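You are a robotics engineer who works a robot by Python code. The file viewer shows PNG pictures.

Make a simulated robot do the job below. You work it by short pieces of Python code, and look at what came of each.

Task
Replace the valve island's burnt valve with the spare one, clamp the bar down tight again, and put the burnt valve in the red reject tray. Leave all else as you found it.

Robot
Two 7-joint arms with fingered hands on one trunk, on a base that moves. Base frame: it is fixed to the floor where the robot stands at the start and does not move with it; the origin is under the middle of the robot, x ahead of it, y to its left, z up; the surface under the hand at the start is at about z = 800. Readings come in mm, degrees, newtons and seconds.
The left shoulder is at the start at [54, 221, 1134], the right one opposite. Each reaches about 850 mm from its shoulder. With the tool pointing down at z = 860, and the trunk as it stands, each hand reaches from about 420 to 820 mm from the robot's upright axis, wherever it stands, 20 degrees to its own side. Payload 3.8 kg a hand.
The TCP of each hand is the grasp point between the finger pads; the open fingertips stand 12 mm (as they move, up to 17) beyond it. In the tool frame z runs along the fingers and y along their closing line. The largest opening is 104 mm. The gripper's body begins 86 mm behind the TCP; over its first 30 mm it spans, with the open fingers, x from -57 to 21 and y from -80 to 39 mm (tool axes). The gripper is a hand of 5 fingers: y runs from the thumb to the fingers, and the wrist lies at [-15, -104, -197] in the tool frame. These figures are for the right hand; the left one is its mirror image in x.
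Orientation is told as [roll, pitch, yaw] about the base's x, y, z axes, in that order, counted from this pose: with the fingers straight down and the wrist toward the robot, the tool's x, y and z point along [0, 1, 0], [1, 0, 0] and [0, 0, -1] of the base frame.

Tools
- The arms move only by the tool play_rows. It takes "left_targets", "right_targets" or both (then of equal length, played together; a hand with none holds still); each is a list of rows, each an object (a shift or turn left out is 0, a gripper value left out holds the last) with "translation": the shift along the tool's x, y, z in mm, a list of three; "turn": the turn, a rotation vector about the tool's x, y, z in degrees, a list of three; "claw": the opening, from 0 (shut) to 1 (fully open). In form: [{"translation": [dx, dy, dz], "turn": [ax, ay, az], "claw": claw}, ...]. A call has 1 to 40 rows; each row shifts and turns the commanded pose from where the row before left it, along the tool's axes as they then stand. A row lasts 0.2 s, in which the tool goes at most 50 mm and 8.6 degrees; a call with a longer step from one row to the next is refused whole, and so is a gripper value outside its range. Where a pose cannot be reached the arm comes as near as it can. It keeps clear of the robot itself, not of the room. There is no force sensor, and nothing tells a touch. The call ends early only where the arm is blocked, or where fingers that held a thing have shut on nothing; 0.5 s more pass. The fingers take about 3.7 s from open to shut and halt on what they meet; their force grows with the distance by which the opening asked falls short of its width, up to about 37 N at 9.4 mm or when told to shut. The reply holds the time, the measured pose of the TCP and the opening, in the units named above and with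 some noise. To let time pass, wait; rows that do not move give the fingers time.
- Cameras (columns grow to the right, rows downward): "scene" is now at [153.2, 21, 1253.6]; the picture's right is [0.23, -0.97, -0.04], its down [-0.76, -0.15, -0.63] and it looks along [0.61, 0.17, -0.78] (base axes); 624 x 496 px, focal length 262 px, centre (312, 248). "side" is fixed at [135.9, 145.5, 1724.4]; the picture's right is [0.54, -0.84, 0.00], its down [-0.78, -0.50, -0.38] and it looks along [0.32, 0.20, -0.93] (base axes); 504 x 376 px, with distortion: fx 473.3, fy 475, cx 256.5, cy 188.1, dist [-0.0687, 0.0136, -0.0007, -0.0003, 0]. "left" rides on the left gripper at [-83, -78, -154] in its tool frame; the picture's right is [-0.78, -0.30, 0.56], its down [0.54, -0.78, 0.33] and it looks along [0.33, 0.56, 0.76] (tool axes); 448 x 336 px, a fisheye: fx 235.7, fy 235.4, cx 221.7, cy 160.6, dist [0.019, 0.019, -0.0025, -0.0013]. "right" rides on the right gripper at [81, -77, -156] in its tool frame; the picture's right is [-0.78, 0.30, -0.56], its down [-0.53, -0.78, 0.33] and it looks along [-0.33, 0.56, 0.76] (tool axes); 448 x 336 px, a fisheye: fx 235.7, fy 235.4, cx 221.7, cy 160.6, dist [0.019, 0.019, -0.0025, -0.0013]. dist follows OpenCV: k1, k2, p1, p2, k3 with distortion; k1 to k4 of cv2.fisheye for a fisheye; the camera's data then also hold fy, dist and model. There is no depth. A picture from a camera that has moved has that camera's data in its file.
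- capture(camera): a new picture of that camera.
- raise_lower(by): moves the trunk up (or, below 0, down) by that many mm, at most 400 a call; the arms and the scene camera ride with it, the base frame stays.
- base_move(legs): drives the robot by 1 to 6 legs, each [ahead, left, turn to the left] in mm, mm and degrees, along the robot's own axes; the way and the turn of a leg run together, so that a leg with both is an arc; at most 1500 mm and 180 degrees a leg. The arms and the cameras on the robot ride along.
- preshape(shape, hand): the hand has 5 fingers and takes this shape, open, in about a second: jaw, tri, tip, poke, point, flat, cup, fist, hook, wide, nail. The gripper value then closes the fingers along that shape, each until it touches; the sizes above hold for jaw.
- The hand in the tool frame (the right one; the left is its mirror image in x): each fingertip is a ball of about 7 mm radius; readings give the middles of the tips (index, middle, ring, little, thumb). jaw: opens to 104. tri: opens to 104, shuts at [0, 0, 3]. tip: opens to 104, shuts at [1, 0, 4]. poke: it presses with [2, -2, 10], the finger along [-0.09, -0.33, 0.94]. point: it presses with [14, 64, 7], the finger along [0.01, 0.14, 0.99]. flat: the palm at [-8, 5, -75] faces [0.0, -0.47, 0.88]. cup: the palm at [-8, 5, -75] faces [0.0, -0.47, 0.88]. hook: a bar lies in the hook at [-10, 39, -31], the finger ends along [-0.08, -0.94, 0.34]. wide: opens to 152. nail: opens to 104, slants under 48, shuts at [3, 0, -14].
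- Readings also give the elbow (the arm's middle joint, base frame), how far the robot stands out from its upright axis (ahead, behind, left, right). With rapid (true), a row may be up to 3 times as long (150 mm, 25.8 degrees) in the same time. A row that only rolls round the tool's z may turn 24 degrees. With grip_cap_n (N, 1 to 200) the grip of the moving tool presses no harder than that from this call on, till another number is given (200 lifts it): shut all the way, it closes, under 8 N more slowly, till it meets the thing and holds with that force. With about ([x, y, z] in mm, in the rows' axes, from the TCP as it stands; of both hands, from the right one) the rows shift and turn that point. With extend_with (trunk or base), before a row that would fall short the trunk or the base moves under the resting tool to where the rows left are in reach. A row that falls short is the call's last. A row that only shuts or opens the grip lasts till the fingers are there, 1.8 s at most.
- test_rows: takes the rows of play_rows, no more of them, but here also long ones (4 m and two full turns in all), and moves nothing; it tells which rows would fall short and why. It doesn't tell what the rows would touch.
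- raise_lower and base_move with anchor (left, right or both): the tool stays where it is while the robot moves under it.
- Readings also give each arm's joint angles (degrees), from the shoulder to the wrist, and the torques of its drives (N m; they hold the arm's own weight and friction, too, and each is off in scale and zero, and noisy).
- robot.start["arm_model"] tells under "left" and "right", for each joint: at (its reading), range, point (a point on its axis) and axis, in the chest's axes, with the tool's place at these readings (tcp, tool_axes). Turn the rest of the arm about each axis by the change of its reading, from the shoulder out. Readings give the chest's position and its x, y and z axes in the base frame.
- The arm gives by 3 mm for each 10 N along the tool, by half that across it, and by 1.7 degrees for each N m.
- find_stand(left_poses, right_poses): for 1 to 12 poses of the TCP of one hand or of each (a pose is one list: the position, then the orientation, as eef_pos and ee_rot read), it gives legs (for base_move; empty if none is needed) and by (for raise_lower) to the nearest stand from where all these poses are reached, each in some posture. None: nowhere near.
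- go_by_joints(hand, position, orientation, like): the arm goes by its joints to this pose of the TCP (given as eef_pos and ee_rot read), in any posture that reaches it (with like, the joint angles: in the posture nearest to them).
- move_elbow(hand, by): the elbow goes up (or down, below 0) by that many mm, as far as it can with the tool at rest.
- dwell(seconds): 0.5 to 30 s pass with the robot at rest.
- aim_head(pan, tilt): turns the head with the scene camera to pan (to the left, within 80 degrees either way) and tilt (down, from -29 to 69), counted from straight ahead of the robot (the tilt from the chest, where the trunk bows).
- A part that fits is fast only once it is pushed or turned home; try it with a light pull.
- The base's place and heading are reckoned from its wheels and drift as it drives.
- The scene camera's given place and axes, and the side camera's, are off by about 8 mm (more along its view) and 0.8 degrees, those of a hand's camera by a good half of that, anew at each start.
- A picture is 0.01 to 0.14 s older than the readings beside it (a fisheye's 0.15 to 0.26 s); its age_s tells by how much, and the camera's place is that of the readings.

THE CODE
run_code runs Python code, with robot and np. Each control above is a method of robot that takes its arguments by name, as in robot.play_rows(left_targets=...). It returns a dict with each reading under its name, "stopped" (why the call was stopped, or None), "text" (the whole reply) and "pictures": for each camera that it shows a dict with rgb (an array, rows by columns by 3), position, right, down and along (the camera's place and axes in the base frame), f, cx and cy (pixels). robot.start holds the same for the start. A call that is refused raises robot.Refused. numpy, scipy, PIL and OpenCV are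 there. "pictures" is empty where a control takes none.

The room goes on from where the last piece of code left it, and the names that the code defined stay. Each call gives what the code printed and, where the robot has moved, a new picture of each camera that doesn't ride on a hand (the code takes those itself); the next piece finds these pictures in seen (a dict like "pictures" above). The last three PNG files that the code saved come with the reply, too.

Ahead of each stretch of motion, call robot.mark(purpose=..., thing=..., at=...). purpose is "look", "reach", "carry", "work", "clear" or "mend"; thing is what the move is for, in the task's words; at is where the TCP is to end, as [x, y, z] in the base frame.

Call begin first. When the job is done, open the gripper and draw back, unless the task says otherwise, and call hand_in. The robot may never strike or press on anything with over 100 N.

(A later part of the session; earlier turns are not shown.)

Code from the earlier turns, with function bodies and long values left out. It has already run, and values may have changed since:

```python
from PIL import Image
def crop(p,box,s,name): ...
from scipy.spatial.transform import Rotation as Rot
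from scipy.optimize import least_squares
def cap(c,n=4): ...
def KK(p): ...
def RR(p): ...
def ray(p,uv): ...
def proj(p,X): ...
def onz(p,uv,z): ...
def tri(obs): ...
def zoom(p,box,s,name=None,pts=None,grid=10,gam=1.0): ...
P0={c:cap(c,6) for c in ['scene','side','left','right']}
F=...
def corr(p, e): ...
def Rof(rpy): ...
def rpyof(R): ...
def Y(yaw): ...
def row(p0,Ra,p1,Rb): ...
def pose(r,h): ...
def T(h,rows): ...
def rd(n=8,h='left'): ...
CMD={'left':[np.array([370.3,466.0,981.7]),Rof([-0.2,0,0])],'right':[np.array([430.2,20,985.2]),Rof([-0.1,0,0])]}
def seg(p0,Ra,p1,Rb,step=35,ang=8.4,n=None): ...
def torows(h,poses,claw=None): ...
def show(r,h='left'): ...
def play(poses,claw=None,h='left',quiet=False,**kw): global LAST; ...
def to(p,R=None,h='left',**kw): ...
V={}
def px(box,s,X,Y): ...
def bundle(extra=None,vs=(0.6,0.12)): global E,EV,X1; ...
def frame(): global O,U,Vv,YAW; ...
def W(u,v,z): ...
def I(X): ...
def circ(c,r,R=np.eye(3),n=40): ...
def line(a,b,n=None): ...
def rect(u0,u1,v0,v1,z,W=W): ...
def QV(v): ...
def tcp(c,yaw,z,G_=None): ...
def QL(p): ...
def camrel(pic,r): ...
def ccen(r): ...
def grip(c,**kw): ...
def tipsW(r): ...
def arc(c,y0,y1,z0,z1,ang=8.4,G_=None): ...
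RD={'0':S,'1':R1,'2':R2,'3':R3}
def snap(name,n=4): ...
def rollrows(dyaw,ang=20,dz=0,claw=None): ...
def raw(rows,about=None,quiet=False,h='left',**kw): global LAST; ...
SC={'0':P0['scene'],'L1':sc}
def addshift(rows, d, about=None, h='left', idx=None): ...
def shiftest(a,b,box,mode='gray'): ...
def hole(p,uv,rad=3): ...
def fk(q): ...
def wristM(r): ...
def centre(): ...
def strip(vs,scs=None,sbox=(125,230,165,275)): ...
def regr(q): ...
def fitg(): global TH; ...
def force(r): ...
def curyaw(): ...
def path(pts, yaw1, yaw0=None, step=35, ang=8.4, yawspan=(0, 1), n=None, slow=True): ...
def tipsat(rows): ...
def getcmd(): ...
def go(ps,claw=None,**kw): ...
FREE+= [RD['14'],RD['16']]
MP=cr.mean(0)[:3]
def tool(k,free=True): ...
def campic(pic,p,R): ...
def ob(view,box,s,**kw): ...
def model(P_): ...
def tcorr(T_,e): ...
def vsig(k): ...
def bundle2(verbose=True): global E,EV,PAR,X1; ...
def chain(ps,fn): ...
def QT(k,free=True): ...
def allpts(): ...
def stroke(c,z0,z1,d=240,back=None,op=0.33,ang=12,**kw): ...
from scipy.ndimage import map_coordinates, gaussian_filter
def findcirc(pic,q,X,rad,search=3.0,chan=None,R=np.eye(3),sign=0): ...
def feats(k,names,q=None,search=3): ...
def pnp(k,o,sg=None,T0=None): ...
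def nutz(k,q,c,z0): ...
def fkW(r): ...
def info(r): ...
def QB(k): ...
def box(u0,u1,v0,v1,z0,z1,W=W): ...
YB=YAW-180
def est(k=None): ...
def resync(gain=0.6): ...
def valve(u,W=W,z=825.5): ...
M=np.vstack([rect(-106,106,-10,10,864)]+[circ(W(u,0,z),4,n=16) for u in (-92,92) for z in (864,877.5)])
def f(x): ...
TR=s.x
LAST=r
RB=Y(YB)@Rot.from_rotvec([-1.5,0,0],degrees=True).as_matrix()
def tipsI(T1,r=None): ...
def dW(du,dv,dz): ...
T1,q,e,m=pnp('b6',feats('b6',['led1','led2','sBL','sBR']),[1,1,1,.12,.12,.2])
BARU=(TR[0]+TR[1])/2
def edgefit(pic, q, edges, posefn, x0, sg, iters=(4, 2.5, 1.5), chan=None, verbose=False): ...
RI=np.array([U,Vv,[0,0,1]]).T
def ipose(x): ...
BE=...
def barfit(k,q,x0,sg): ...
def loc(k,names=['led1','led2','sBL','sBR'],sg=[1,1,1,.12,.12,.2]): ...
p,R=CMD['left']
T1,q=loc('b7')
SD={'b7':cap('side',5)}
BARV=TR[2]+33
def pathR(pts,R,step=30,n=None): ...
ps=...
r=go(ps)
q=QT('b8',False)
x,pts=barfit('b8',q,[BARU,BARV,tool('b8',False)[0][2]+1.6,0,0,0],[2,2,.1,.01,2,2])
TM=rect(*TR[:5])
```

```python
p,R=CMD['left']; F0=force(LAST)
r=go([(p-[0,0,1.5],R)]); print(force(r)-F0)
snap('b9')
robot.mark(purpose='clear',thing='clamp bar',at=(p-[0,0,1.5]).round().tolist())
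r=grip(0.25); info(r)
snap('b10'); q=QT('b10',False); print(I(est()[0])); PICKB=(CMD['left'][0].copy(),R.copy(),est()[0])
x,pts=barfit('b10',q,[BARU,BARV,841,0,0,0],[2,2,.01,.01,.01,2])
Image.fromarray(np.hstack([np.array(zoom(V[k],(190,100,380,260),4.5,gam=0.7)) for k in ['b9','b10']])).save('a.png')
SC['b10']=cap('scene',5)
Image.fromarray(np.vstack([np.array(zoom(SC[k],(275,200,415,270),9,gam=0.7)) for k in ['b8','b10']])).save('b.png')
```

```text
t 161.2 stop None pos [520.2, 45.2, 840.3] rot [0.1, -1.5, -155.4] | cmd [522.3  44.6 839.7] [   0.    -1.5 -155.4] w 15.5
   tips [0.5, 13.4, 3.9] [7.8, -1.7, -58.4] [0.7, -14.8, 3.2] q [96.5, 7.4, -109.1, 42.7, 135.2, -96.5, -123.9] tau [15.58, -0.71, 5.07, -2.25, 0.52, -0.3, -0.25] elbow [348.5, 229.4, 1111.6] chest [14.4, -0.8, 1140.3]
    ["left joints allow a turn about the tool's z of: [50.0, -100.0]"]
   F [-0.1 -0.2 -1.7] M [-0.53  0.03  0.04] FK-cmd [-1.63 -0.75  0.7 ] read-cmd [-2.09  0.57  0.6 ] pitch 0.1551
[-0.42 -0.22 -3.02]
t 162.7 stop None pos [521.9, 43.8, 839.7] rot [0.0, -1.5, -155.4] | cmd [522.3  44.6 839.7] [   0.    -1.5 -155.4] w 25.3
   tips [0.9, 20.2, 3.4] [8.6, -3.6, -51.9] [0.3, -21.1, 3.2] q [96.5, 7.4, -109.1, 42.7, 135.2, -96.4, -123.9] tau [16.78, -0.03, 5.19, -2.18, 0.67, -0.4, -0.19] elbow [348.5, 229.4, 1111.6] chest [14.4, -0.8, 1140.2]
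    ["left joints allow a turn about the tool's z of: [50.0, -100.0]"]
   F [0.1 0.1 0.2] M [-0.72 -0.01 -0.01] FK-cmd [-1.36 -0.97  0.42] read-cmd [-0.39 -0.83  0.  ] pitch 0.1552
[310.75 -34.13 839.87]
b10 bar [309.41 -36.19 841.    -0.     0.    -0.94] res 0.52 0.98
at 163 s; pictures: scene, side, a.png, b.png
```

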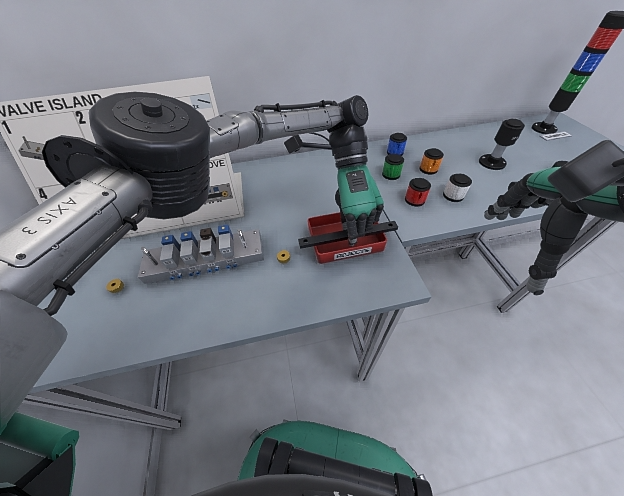

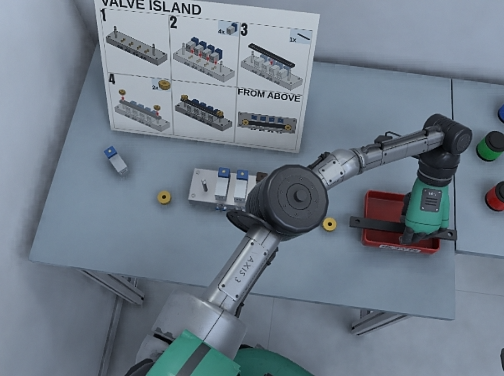

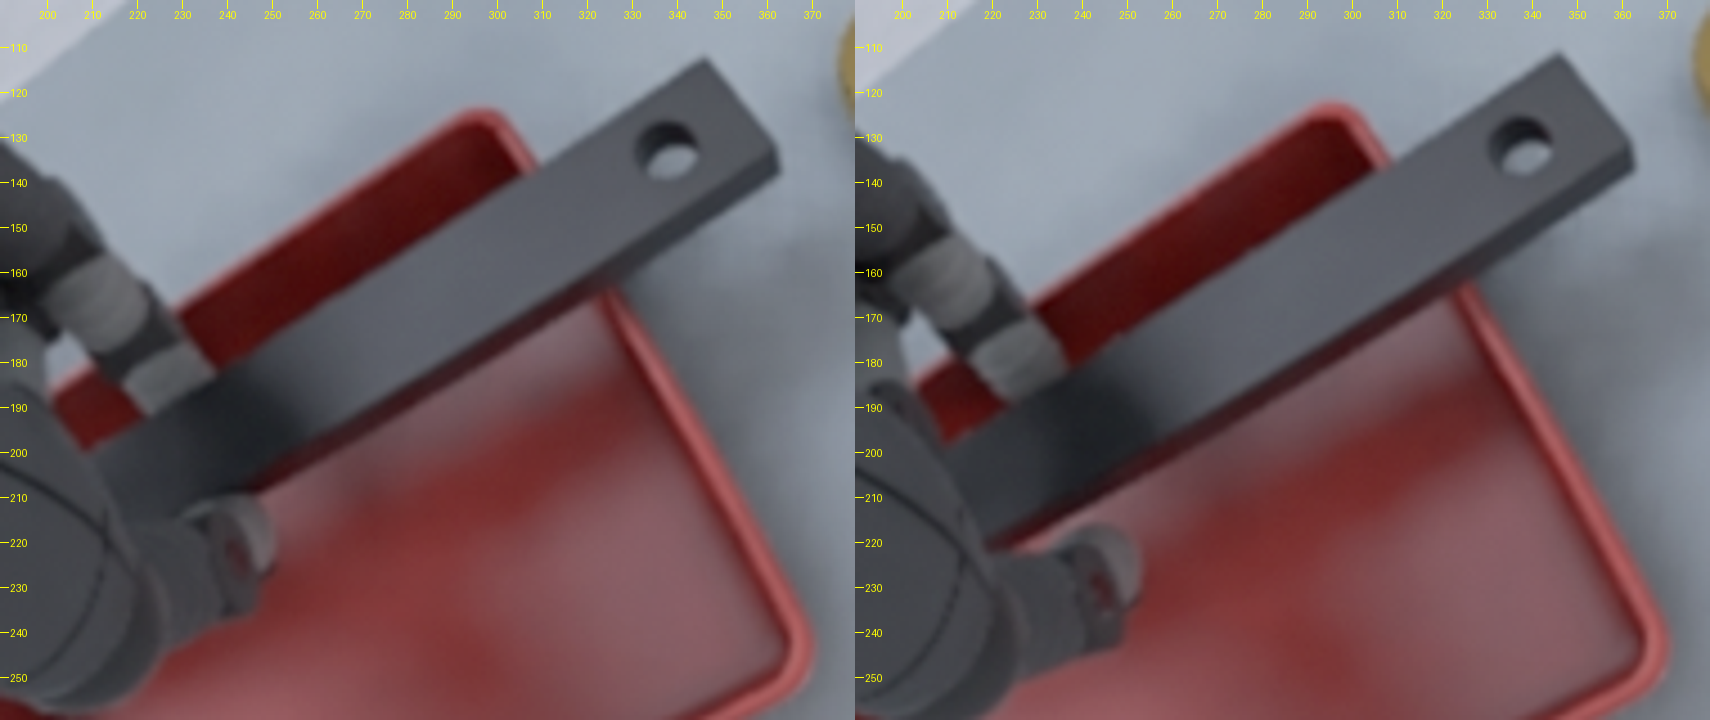

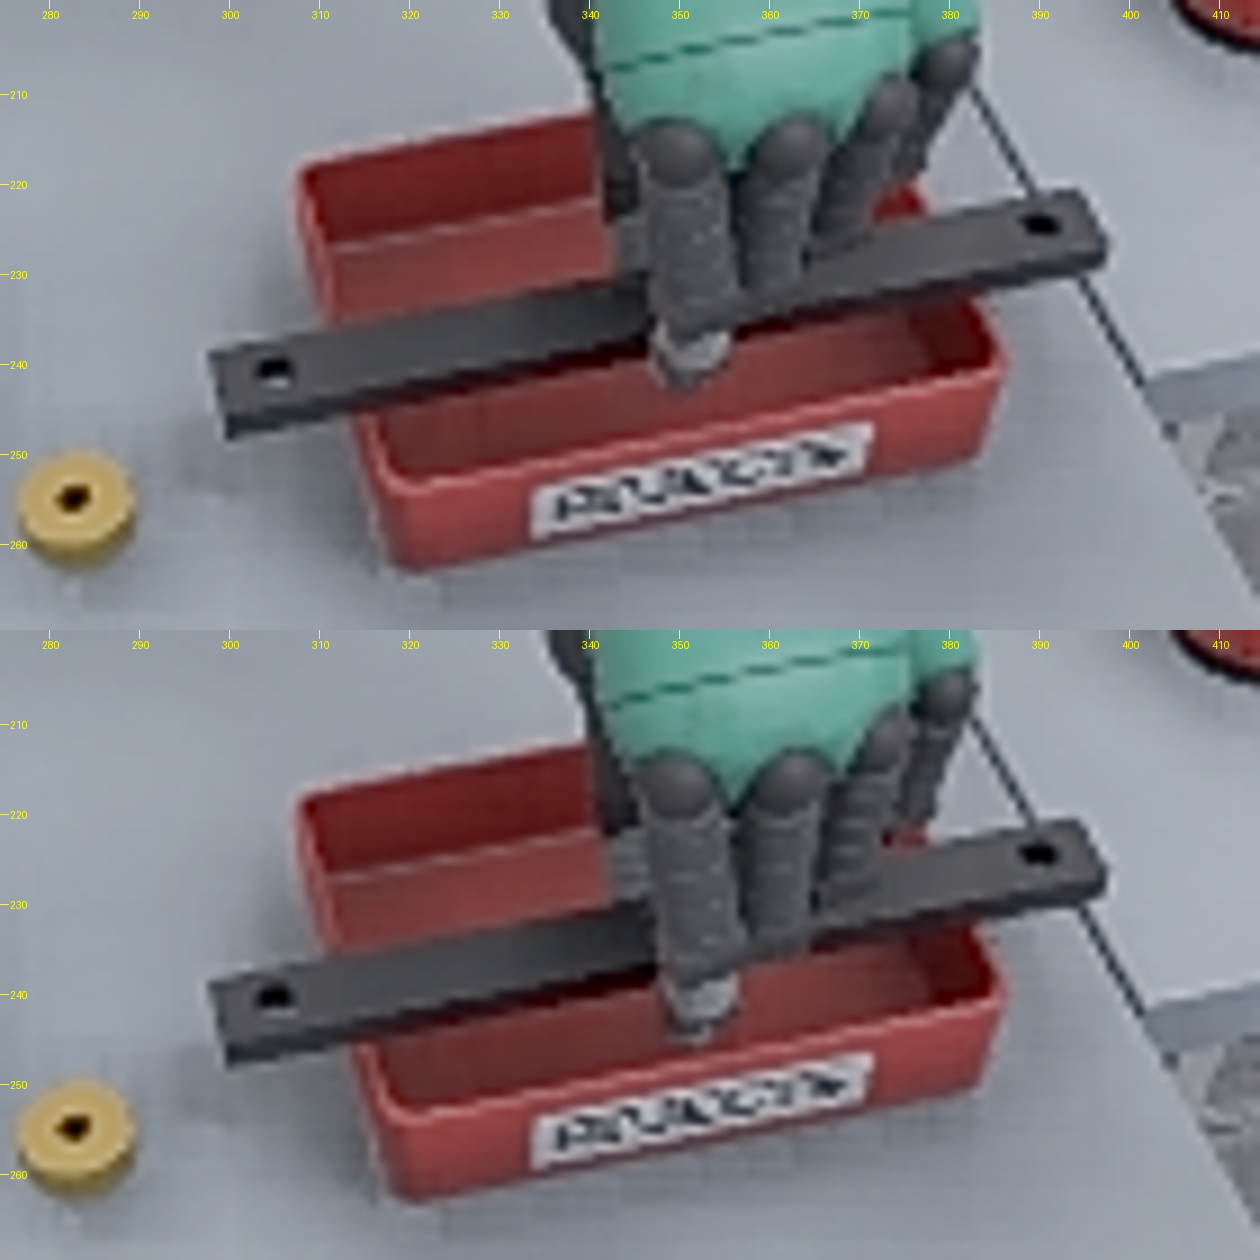

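```python
FREE.append(RD['b10']); fitg()
qs=QV('side'); d=ray(qs,(82,22))
for vv in (360,400): 
    t=(vv-I(qs['position'])[1])/(d@Vv); print('wall corner',I(qs['position']+t*d))
resync()
PICKB=(CMD['left'][0].copy(),CMD['left'][1].copy(),est()[0])
RV=Y(YB)
robot.mark(purpose='reach',thing='burnt valve',at=W(19,8,850.5).round().tolist())
p,R=CMD['left']
ps=[(p+[0,0,7],R),(p+[0,0,20],R)]
ps=chain(ps,lambda:pathR([W(285,-30,888),W(160,-10,903),W(60,5,900),W(19,8,880)],RV,step=32))
ps+=[(W(19,8,z),RV) for z in (872,868,867)]
r=go(ps,[None,None]+[0.72]*(len(ps)-2))
snap('v1'); T1,q=loc('v1',['led1','led2','led4','sBL','sBR']); print(tipsI(T1))
zoom(q,(170,100,420,310),5.5,'a.png',pts=proj(q,np.vstack([valve(19),allpts(),tipsW(r)])),gam=0.7)
```

```text
wall corner [-447.2   360.    862.47]
wall corner [-475.92  400.    813.39]
resync [-0.87 -0.75  0.17] [ 0.01 -0.02 -0.03]
t 166.8 stop None pos [437.8, 328.2, 865.4] rot [0.3, -0.1, -155.5] | cmd [438.3 326.7 867. ] [   0.     0.  -155.4] w 76.4
   tips [0.5, 44.4, 3.8] [8.2, -3.8, -46.9] [0.2, -44.8, 3.2] q [109.8, 56.7, -117.1, 81.8, 125.4, -99.2, -135.1] tau [11.82, -2.01, 6.91, -2.02, 0.62, -0.54, -0.22] elbow [235.8, 450.8, 1154.0] chest [14.6, -0.7, 1139.5]
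    ["left joints allow a turn about the tool's z of: [50.0, -280.0]"]
   F [-0.1 -0.2 -0.2] M [-0.77  0.02  0.01] FK-cmd [-1.24 -0.32 -0.35] read-cmd [-0.48  1.52 -1.6 ] pitch 0.1561
v1 tool [ 18.71   7.64 866.67] [   0.13   -0.14 -155.48] e [ 0.82  0.73 -0.78 -0.05 -0.16 -0.06] 1.27
[[ 19.15 -36.77 862.98]
 [ 26.81  11.55 913.58]
 [ 18.98  52.43 863.36]]
at 167 s; pictures: scene, side, a.png
```

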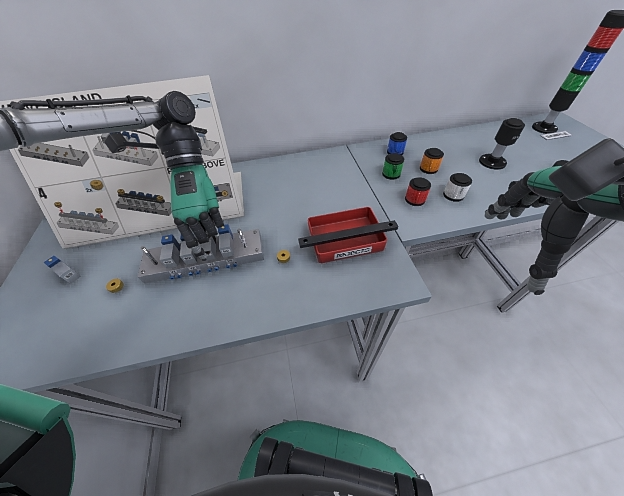

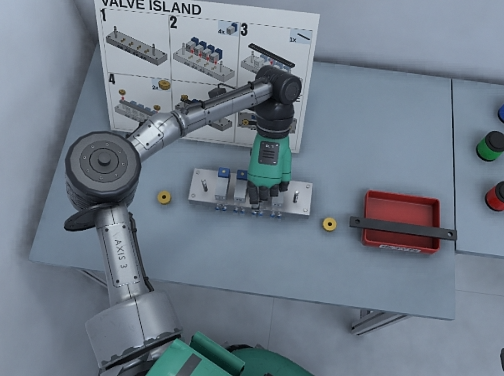

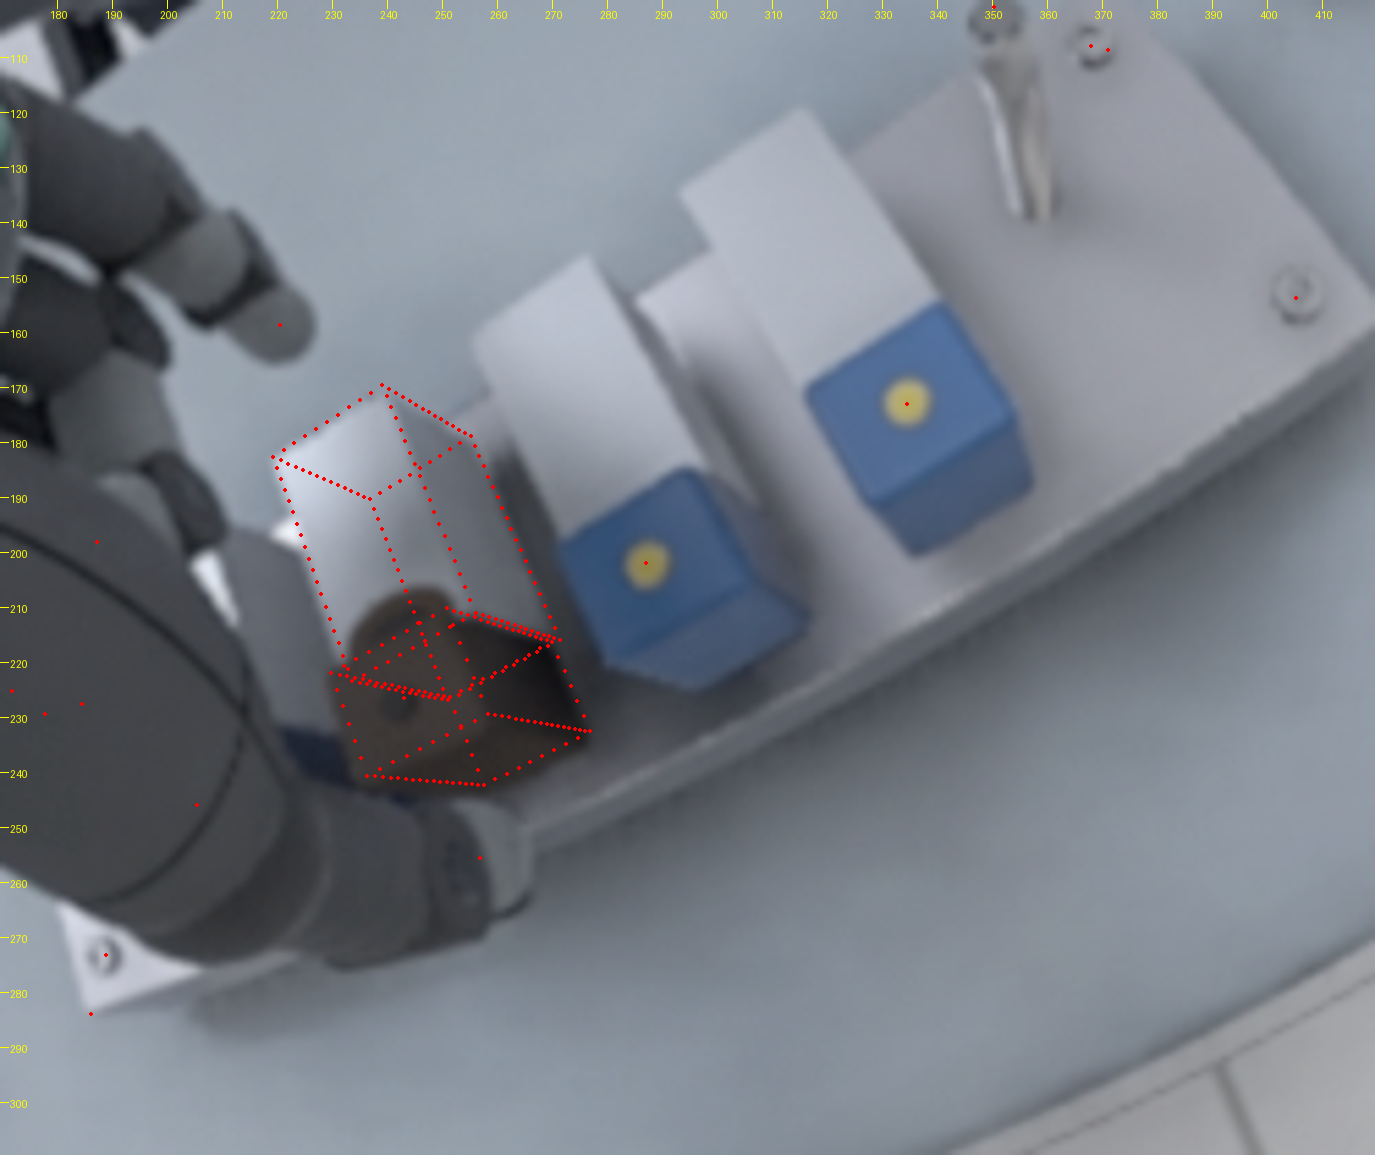

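```python
FREE.append(RD['v1']); fitg()
T1,q=loc('v1',['led1','led2','sBL','sBR','sFL'])
p,R=CMD['left']; d=W(19,8.7,850.5)-T1[0]; print(d)
pg=p+d
r=go([(pg+[0,0,9],R),(pg+[0,0,2],R),(pg,R),(pg,R)],[0.66,None,None,0.0],grip_cap_n=18)
snap('v2'); TV2,q=loc('v2',['led1','led2','sBL','sBR','sFL']); print(tipsI(TV2))
zoom(q,(170,90,420,310),5.5,'a.png',pts=proj(q,np.vstack([valve(19),allpts(),tipsW(r)])),gam=0.7)
if 45<r['left_grip_width']<60:
    robot.mark(purpose='carry',thing='burnt valve',at=W(310,10,829).round().tolist())
    r=go([(pg+[0,0,z],R) for z in (2,5,10,18,30,42,48,49)])
    snap('v3'); T1,q=loc('v3',['led1','led2','sBL','sBR','sFL'])
    zoom(q,(170,110,420,310),5.5,'b.png',pts=proj(q,np.vstack([rect(8,30,-20,20,825),allpts(),tipsW(r)])),gam=0.7)
    SC['v3']=cap('scene',5); zoom(SC['v3'],(125,190,275,290),10,'c.png',gam=0.7)
```

```text
v1 tool [ 18.68   7.33 866.47] [   0.15   -0.14 -155.55] e [ 0.79  1.04 -0.58 -0.05 -0.13  0.01] 0.44
[  1.38   0.28 -15.97]
t 169.2 stop None pos [439.2, 328.0, 850.5] rot [0.3, -0.1, -155.5] | cmd [439.7 327.  851. ] [   0.     0.  -155.4] w 50.2
   tips [0.6, 31.7, 3.2] [8.5, -2.8, -52.2] [0.1, -32.6, 3.1] q [107.6, 55.9, -117.0, 80.5, 124.8, -97.8, -136.1] tau [12.7, -0.77, 6.82, -1.91, 0.44, -0.3, -0.2] elbow [238.0, 448.0, 1145.1] chest [14.5, -0.8, 1139.5]
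    ["left joints allow a turn about the tool's z of: [50.0, -280.0]"]
   F [ 1.1  0.3 -0.4] M [-0.47  0.04 -0.03] FK-cmd [-1.37 -0.28 -0.61] read-cmd [-0.45  1.04 -0.53] pitch 0.1559
v2 tool [ 18.99   9.72 850.87] [   0.07   -0.13 -155.5 ] e [ 0.28 -0.29 -0.38 -0.03 -0.16 -0.  ] 0.74
[[ 19.54 -21.98 847.74]
 [ 27.43  12.63 903.08]
 [ 19.15  42.32 847.7 ]]
t 171.0 stop None pos [439.4, 327.4, 900.1] rot [0.3, -0.1, -155.5] | cmd [439.7 327.  900. ] [   0.     0.  -155.4] w 48.4
   tips [0.6, 31.7, 3.2] [9.3, -2.4, -59.8] [0.1, -32.6, 3.1] q [112.7, 57.3, -115.8, 82.3, 126.4, -102.9, -133.4] tau [12.41, -2.01, 7.25, -1.93, 0.69, -0.6, -0.16] elbow [229.5, 454.7, 1164.8] chest [14.5, -0.6, 1140.1]
    ["left joints allow a turn about the tool's z of: [50.0, -280.0]"]
   F [-0.2 -0.1  0.9] M [-0.87 -0.02 -0.03] FK-cmd [-1.26 -0.23 -0.94] read-cmd [-0.25  0.44  0.07] pitch 0.1554
v3 tool [ 18.85   9.51 899.53] [   0.54   -0.18 -156.11] e [-0.48 -0.36  0.19 -0.11  0.18  0.61] 2.76
at 171 s; pictures: scene, side, a.png, b.png, c.png
```

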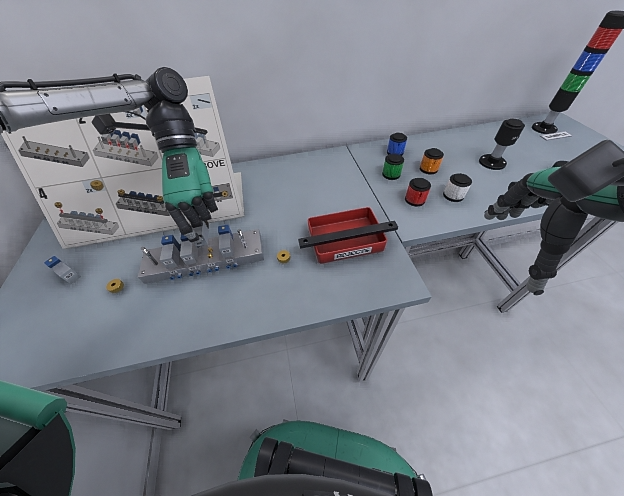

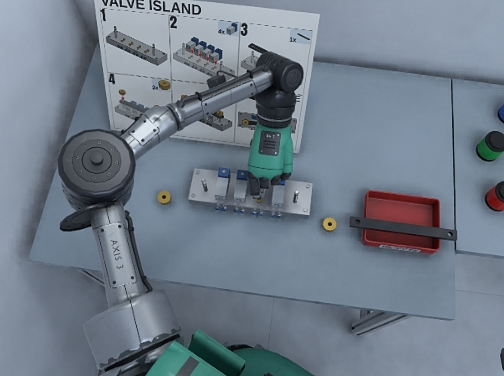

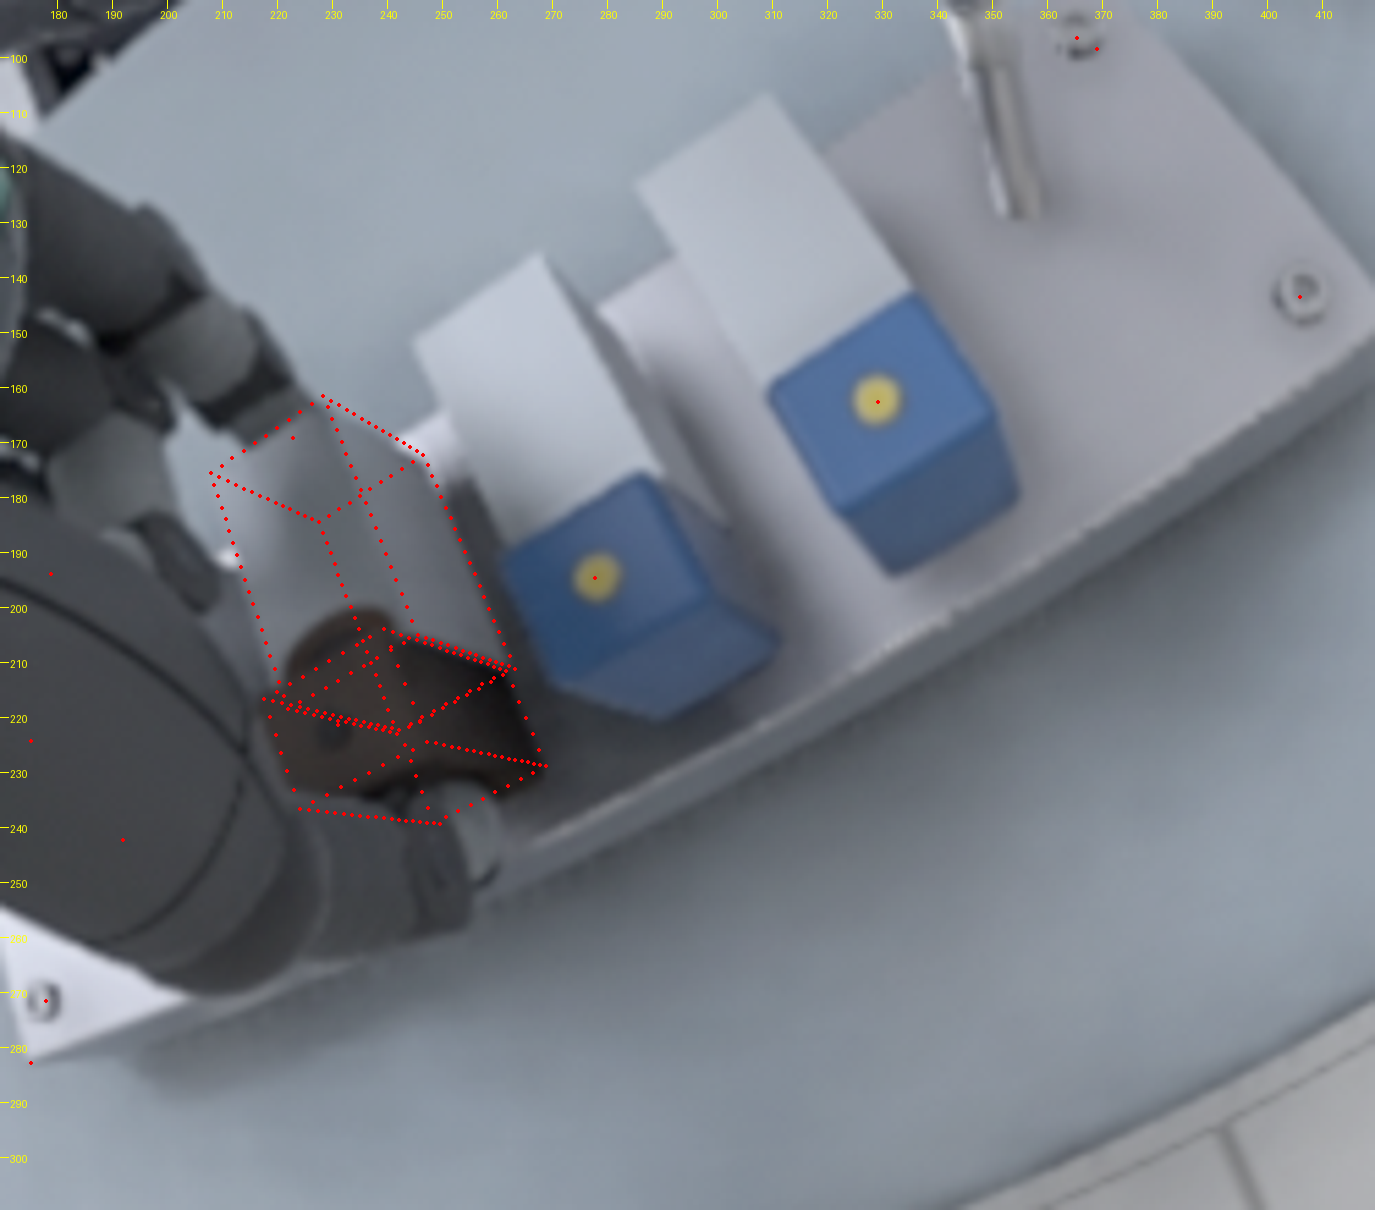

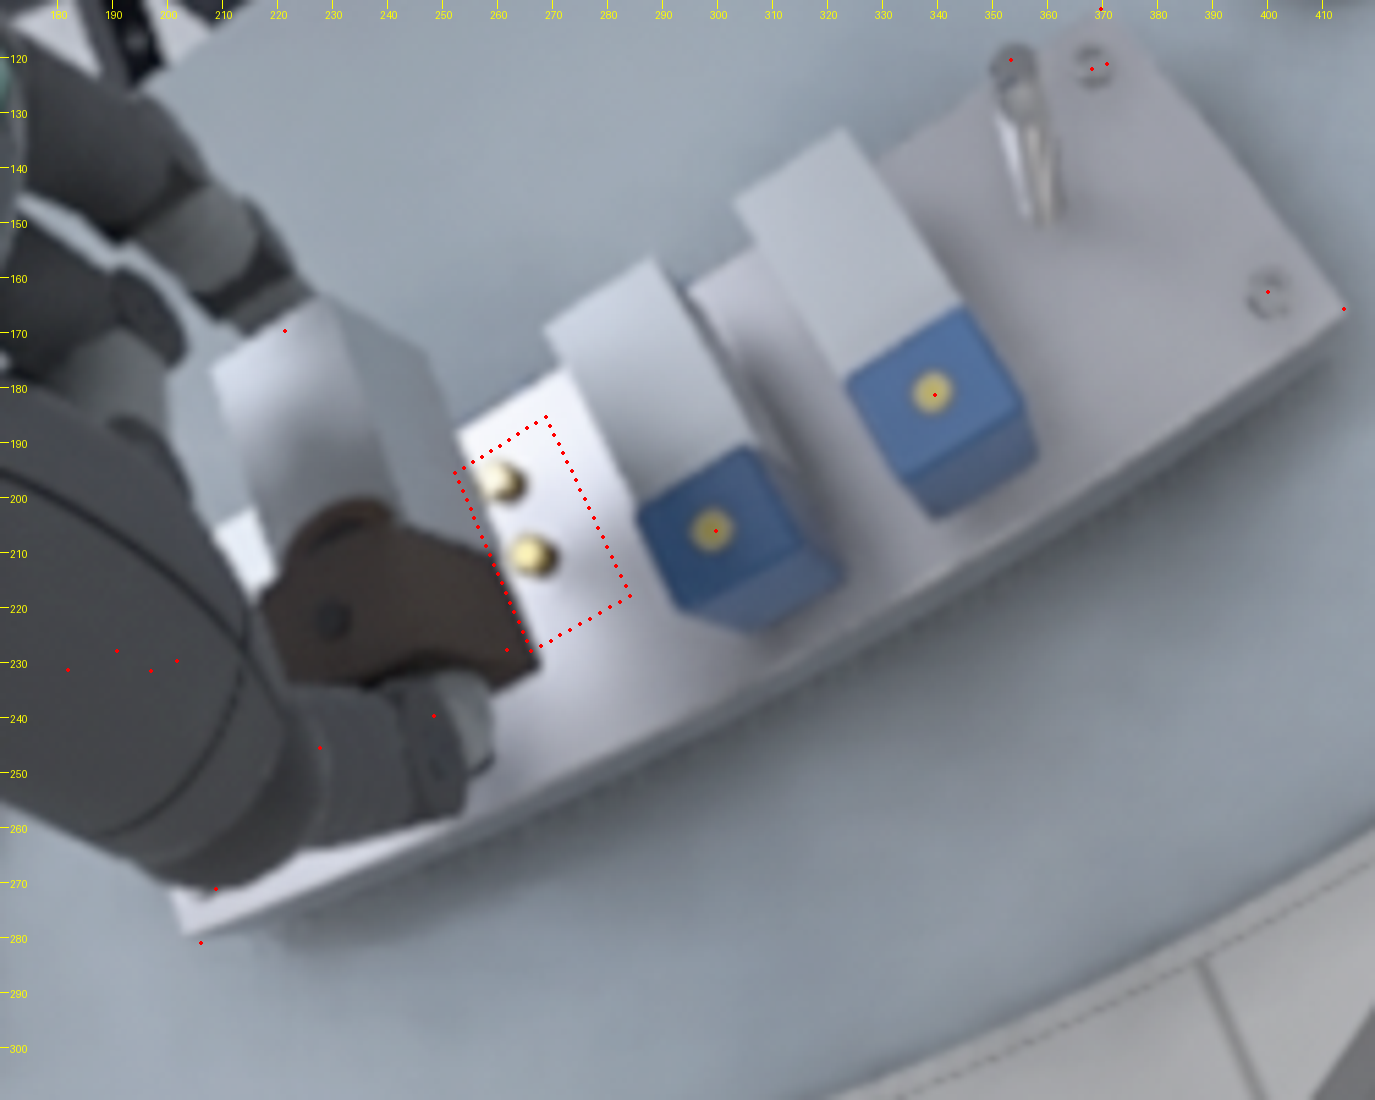

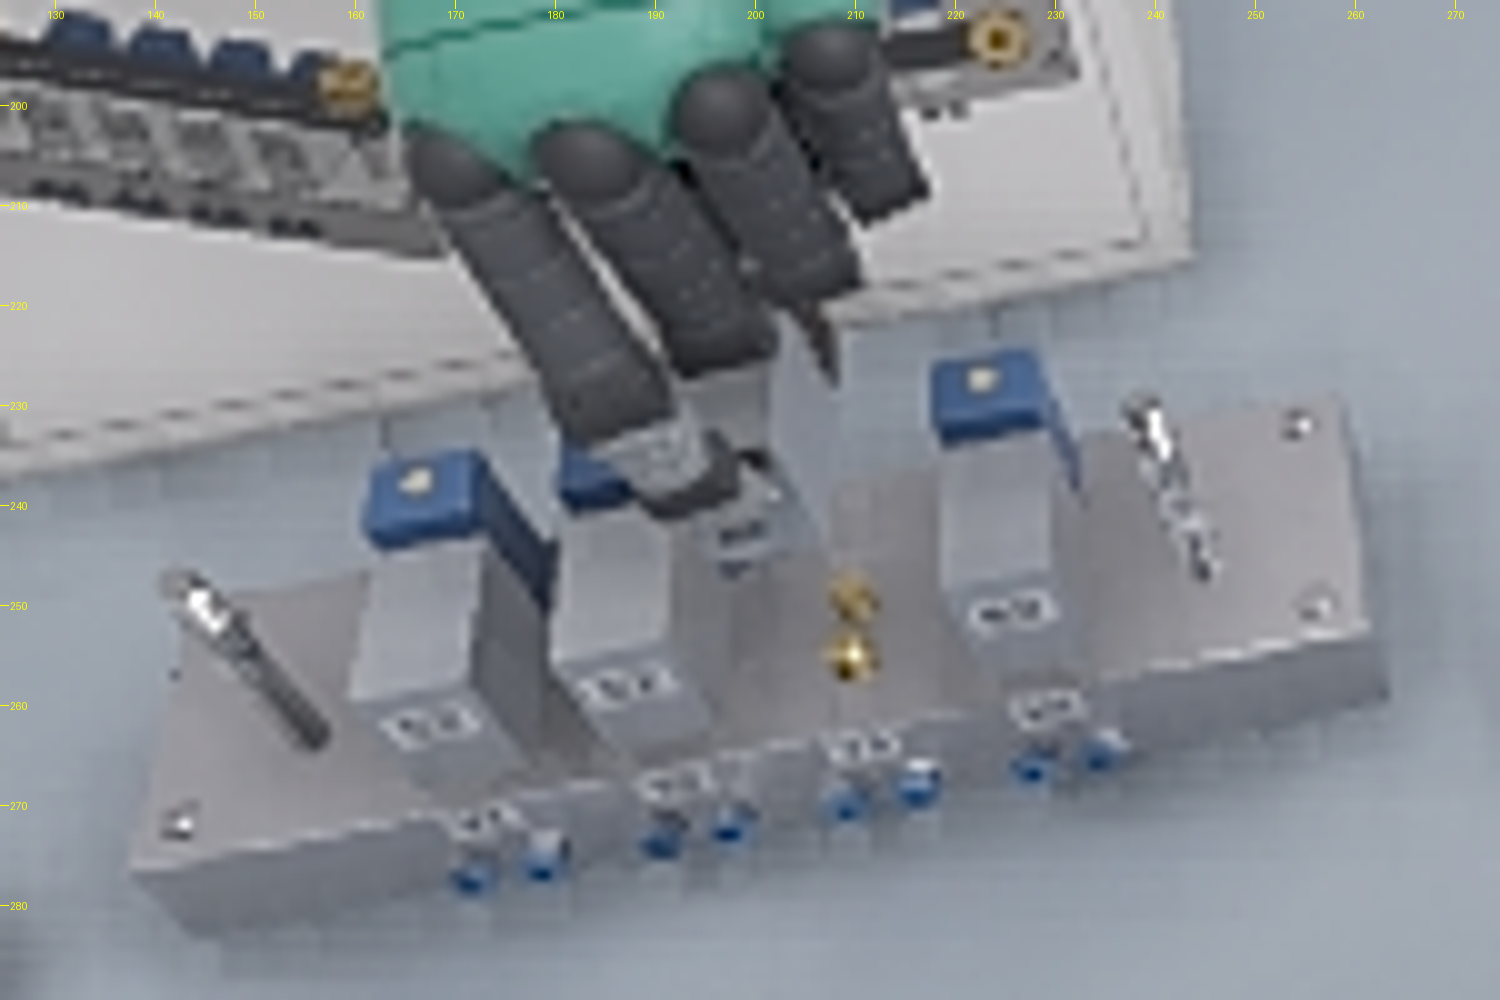

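```python
resync()
ps=path([W(30,10,916),W(110,10,920),W(260,9,895),W(308,9,865),W(310,9,842)],YB+90,yawspan=(0.05,0.8),step=32)
ps+=[(W(310,9,z),Y(YB+90)) for z in (834,830.5,829.5)]
r=go(ps); F0=force(r)
snap('v4'); q=QT('v4',False); print(I(est()[0]))
zoom(q,(150,70,420,336),4.5,'a.png',pts=proj(q,np.vstack([TM,tipsW(r)])),gam=0.7)
SC['v4']=cap('scene',5); SD['v4']=cap('side',5)
```

```text
resync [-0.22 -0.25 -0.52] [-0.36 -0.08 -0.1 ]
t 174.8 stop None pos [559.9, 63.7, 829.2] rot [-0.2, 0.2, -65.6] | cmd [560.3  62.5 829.5] [  0.    0.  -65.4] w 48.4
   tips [0.6, 31.7, 3.2] [9.3, -2.4, -59.8] [0.1, -32.6, 3.1] q [109.5, 34.1, -122.9, 86.7, 123.3, -30.5, -33.8] tau [15.41, -0.42, 7.85, -2.25, 0.23, 0.83, -0.18] elbow [307.7, 363.9, 1164.6] chest [14.6, -0.7, 1140.0]
    ["left joints allow a turn about the tool's z of: [80.0, -10.0]"]
   F [ 0.5 -0.2  0.3] M [-0.84  0.18 -0.16] FK-cmd [-1.13  0.79 -0.34] read-cmd [-0.43  1.19 -0.3 ] pitch 0.1556
[309.31   8.96 828.96]
at 175 s; pictures: scene, side, a.png
```

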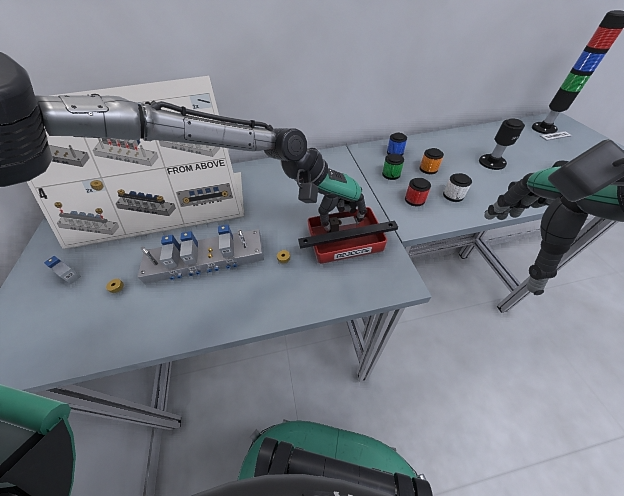

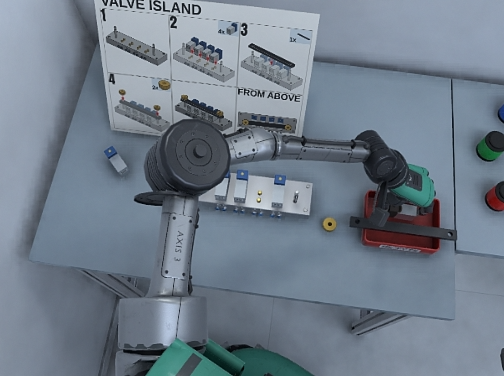

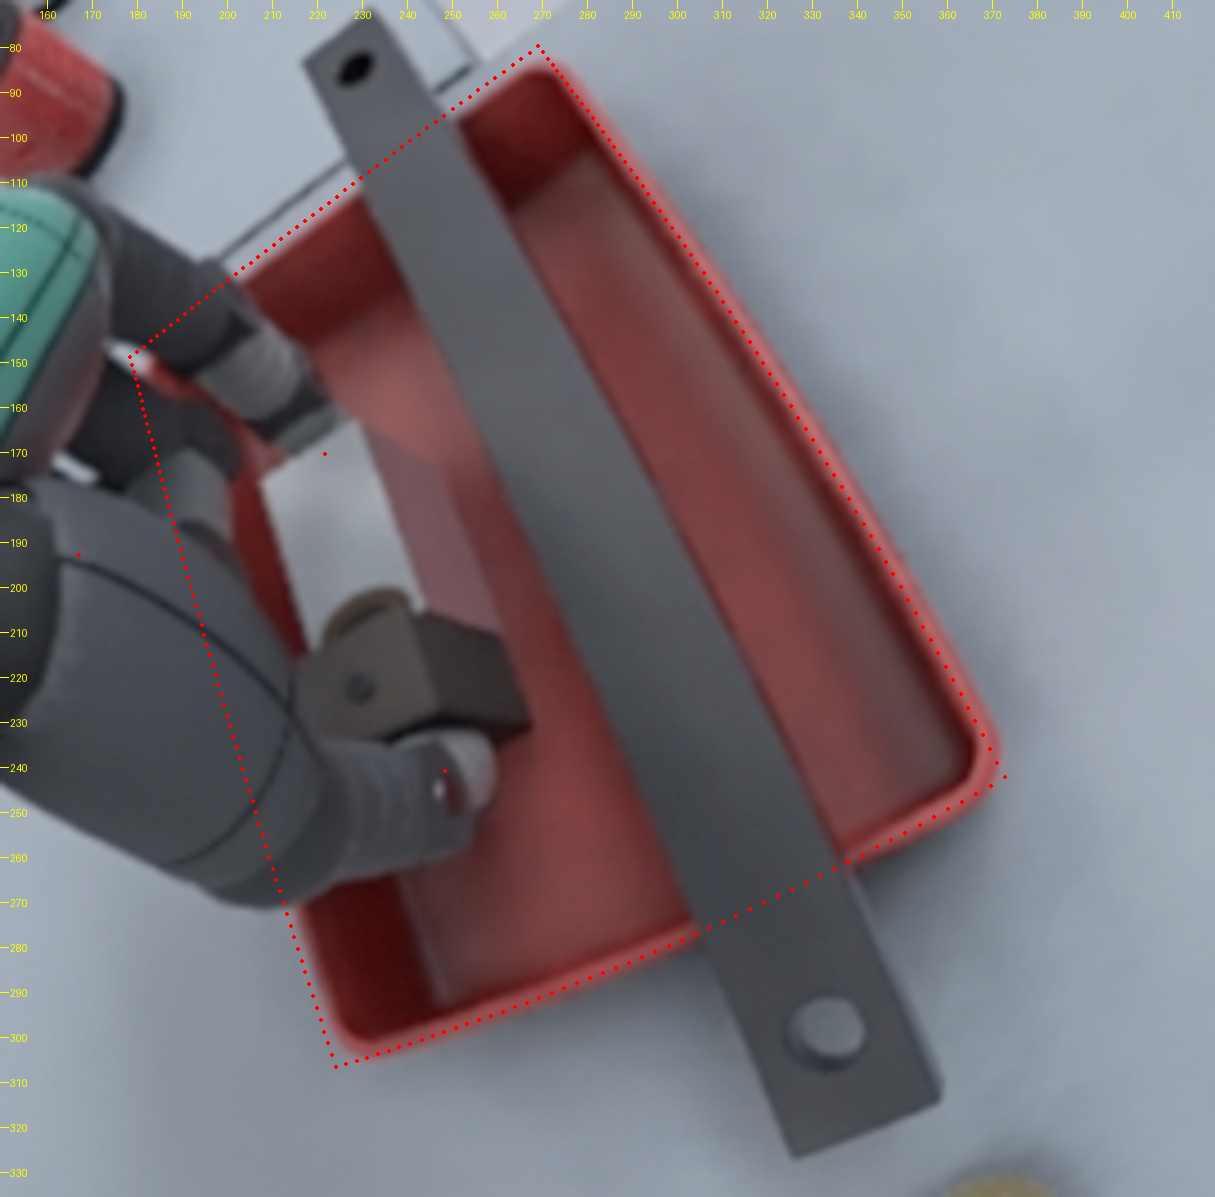

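```python
p,R=CMD['left']
r=go([(p-[0,0,1.2],R),(p-[0,0,1.2],R)],[None,0.68])
snap('v5'); resync()
Image.fromarray(np.hstack([np.array(zoom(V[k],(190,140,290,260),6,gam=0.7)) for k in ['v4','v5']])).save('a.png')
print('sign BR',I(tri([(QV('right'),(50.5,59.8)),(QB('0'),(321,74.5)),(QV('side'),(299,152.5))])[0]))
print('sign BL',I(tri([(QV('scene'),(62,248)),(QB('0'),(185,263))])[0]))
print('sign TR',I(tri([(QV('scene'),(209.5,75.5)),(QV('side'),(319.5,14))])[0]))
# spare pose from side, scene and first hand view
def vpose(x): 
    a=np.radians(x[3]); return np.array(x[:3]),np.array([[np.sin(a),-np.cos(a),0],[np.cos(a),np.sin(a),0],[0,0,1]]).T
def vW(p,R): return lambda u,v,z: p+R@np.array([u,v,z])
def f(x):
    w=vW(*vpose([x[0],x[1],800.5,x[2]])); m=dict(spled=w(0,29,38.5),spFR=w(11,-20,30),spFL=w(-11,-20,30)); r=[]
    for k in m:
        for v,uv in F[k].items(): r+=list(proj(QB('0') if v=='left' else QV(v),m[k])-uv)
    return np.array(r)
s=least_squares(f,[335,615,70]); SP=np.array([s.x[0],s.x[1],800.5,s.x[2]]); print(SP,s.fun.std())
w=vW(*vpose(SP)); YS=SP[3]-180; PS=w(0,8.5,25.7); print(PS,I(PS))
for nm,x in dict(cam=MP,wrist=[15,-104,-197],thumb=[0,-68,-40]).items(): print(nm,I(PS+Y(YS)@np.array(x)))
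Image.fromarray(np.hstack([np.array(zoom(SD['v4'],(95,135,140,185),14,pts=proj(QV('side'),valve(0,w,0)))),np.array(zoom(P0['scene'],(38,245,88,295),14,pts=proj(QV('scene'),valve(0,w,0))))])).save('b.png')
```

```text
t 176.5 stop None pos [559.8, 63.4, 827.4] rot [-0.1, 0.2, -65.6] | cmd [560.3  62.5 828.3] [  0.    0.  -65.4] w 71.6
   tips [0.3, 42.7, 4.2] [9.2, -4.3, -47.8] [-0.5, -43.9, 2.9] q [109.3, 34.0, -122.8, 86.5, 123.2, -30.4, -33.8] tau [15.04, -0.45, 7.62, -2.19, 0.28, 0.69, -0.2] elbow [309.1, 362.8, 1162.6] chest [14.5, -0.7, 1140.0]
    ["left joints allow a turn about the tool's z of: [80.0, -10.0]"]
   F [ 0.1 -0.1 -0. ] M [-0.79  0.04 -0.03] FK-cmd [-0.37  0.41  0.13] read-cmd [-0.53  0.89 -0.9 ] pitch 0.1555
resync [ 0.13  0.57 -0.38] [ 0.12  0.16 -0.21]
sign BR [ 90.86 121.41 801.49]
sign BL [-321.27  111.36  813.04]
sign TR [  90.84  270.62 1063.3 ]
[334.55 613.91 800.5   70.75] 0.24272718508820032
[337.35 621.93 826.2 ] [-291.46   39.15  826.2 ]
cam [-405.5    33.91  980.59]
wrist [-356.08  122.02 1023.2 ]
thumb [-340.5    86.26  866.2 ]
at 176 s; pictures: scene, side, a.png, b.png
```

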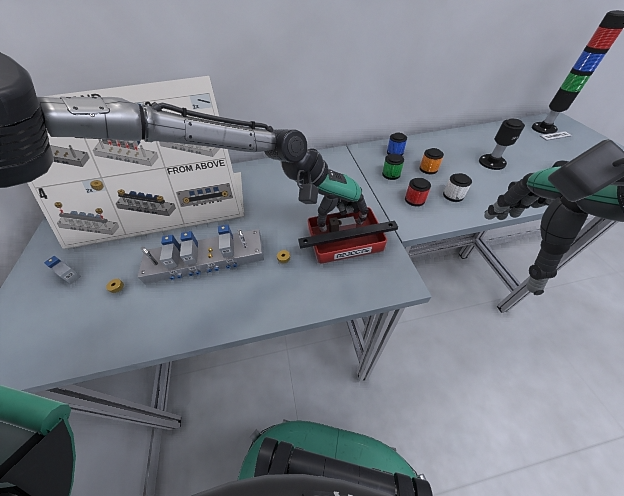

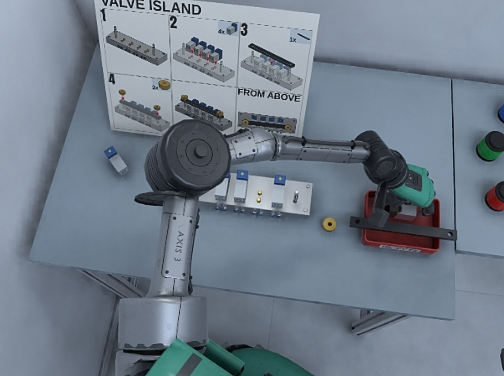

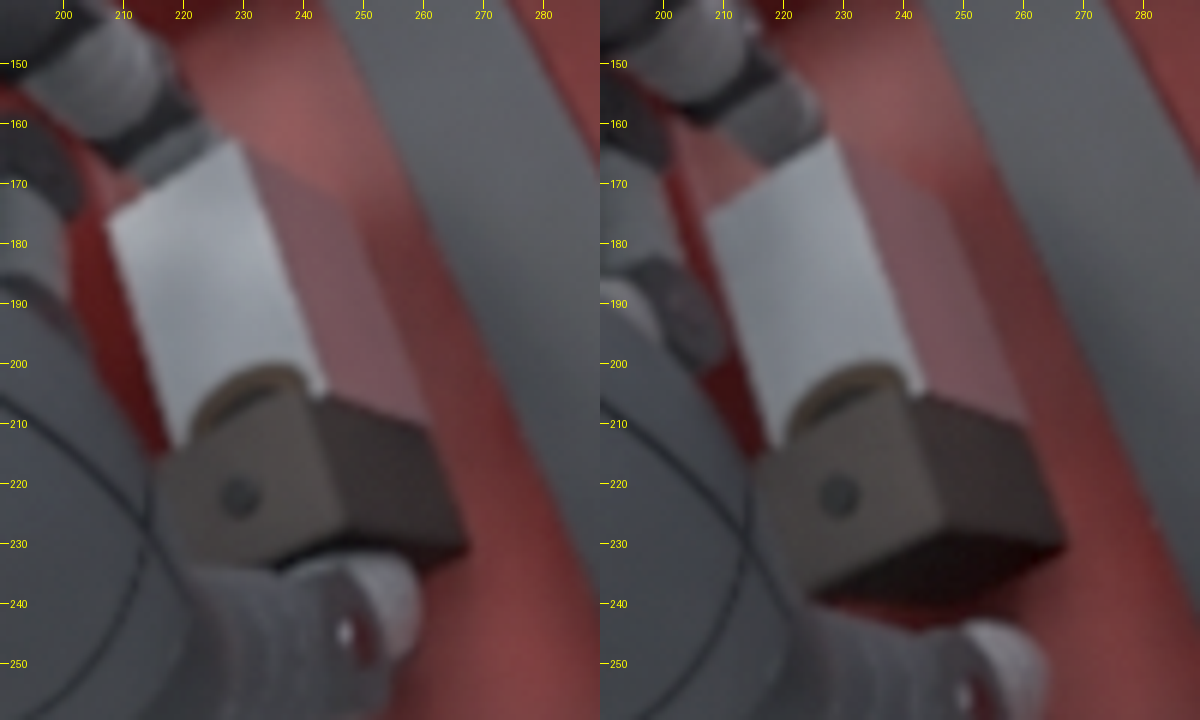

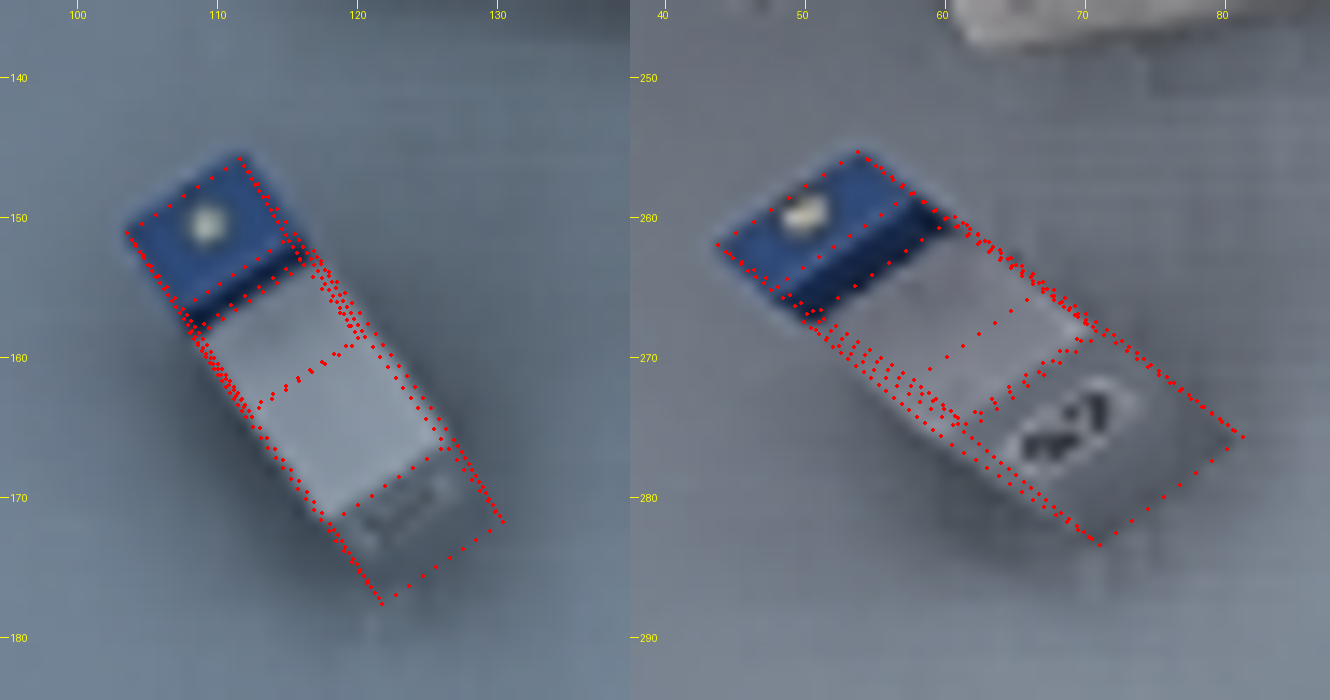

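```python
for k,n in [('4','a.png'),('18','b.png')]:
    q=QT(k,False)
    pts=np.vstack([line(W(u,-2500,0),W(u,300,0),40) for u in (-450,-550,-650)]+[line(W(-418,-200,800),W(-418,350,800),20)])
    zoom(q,(0,0,448,336),3,n,pts=proj(q,pts),grid=20)
```

```text
at 176 s; pictures: a.png, b.png
```

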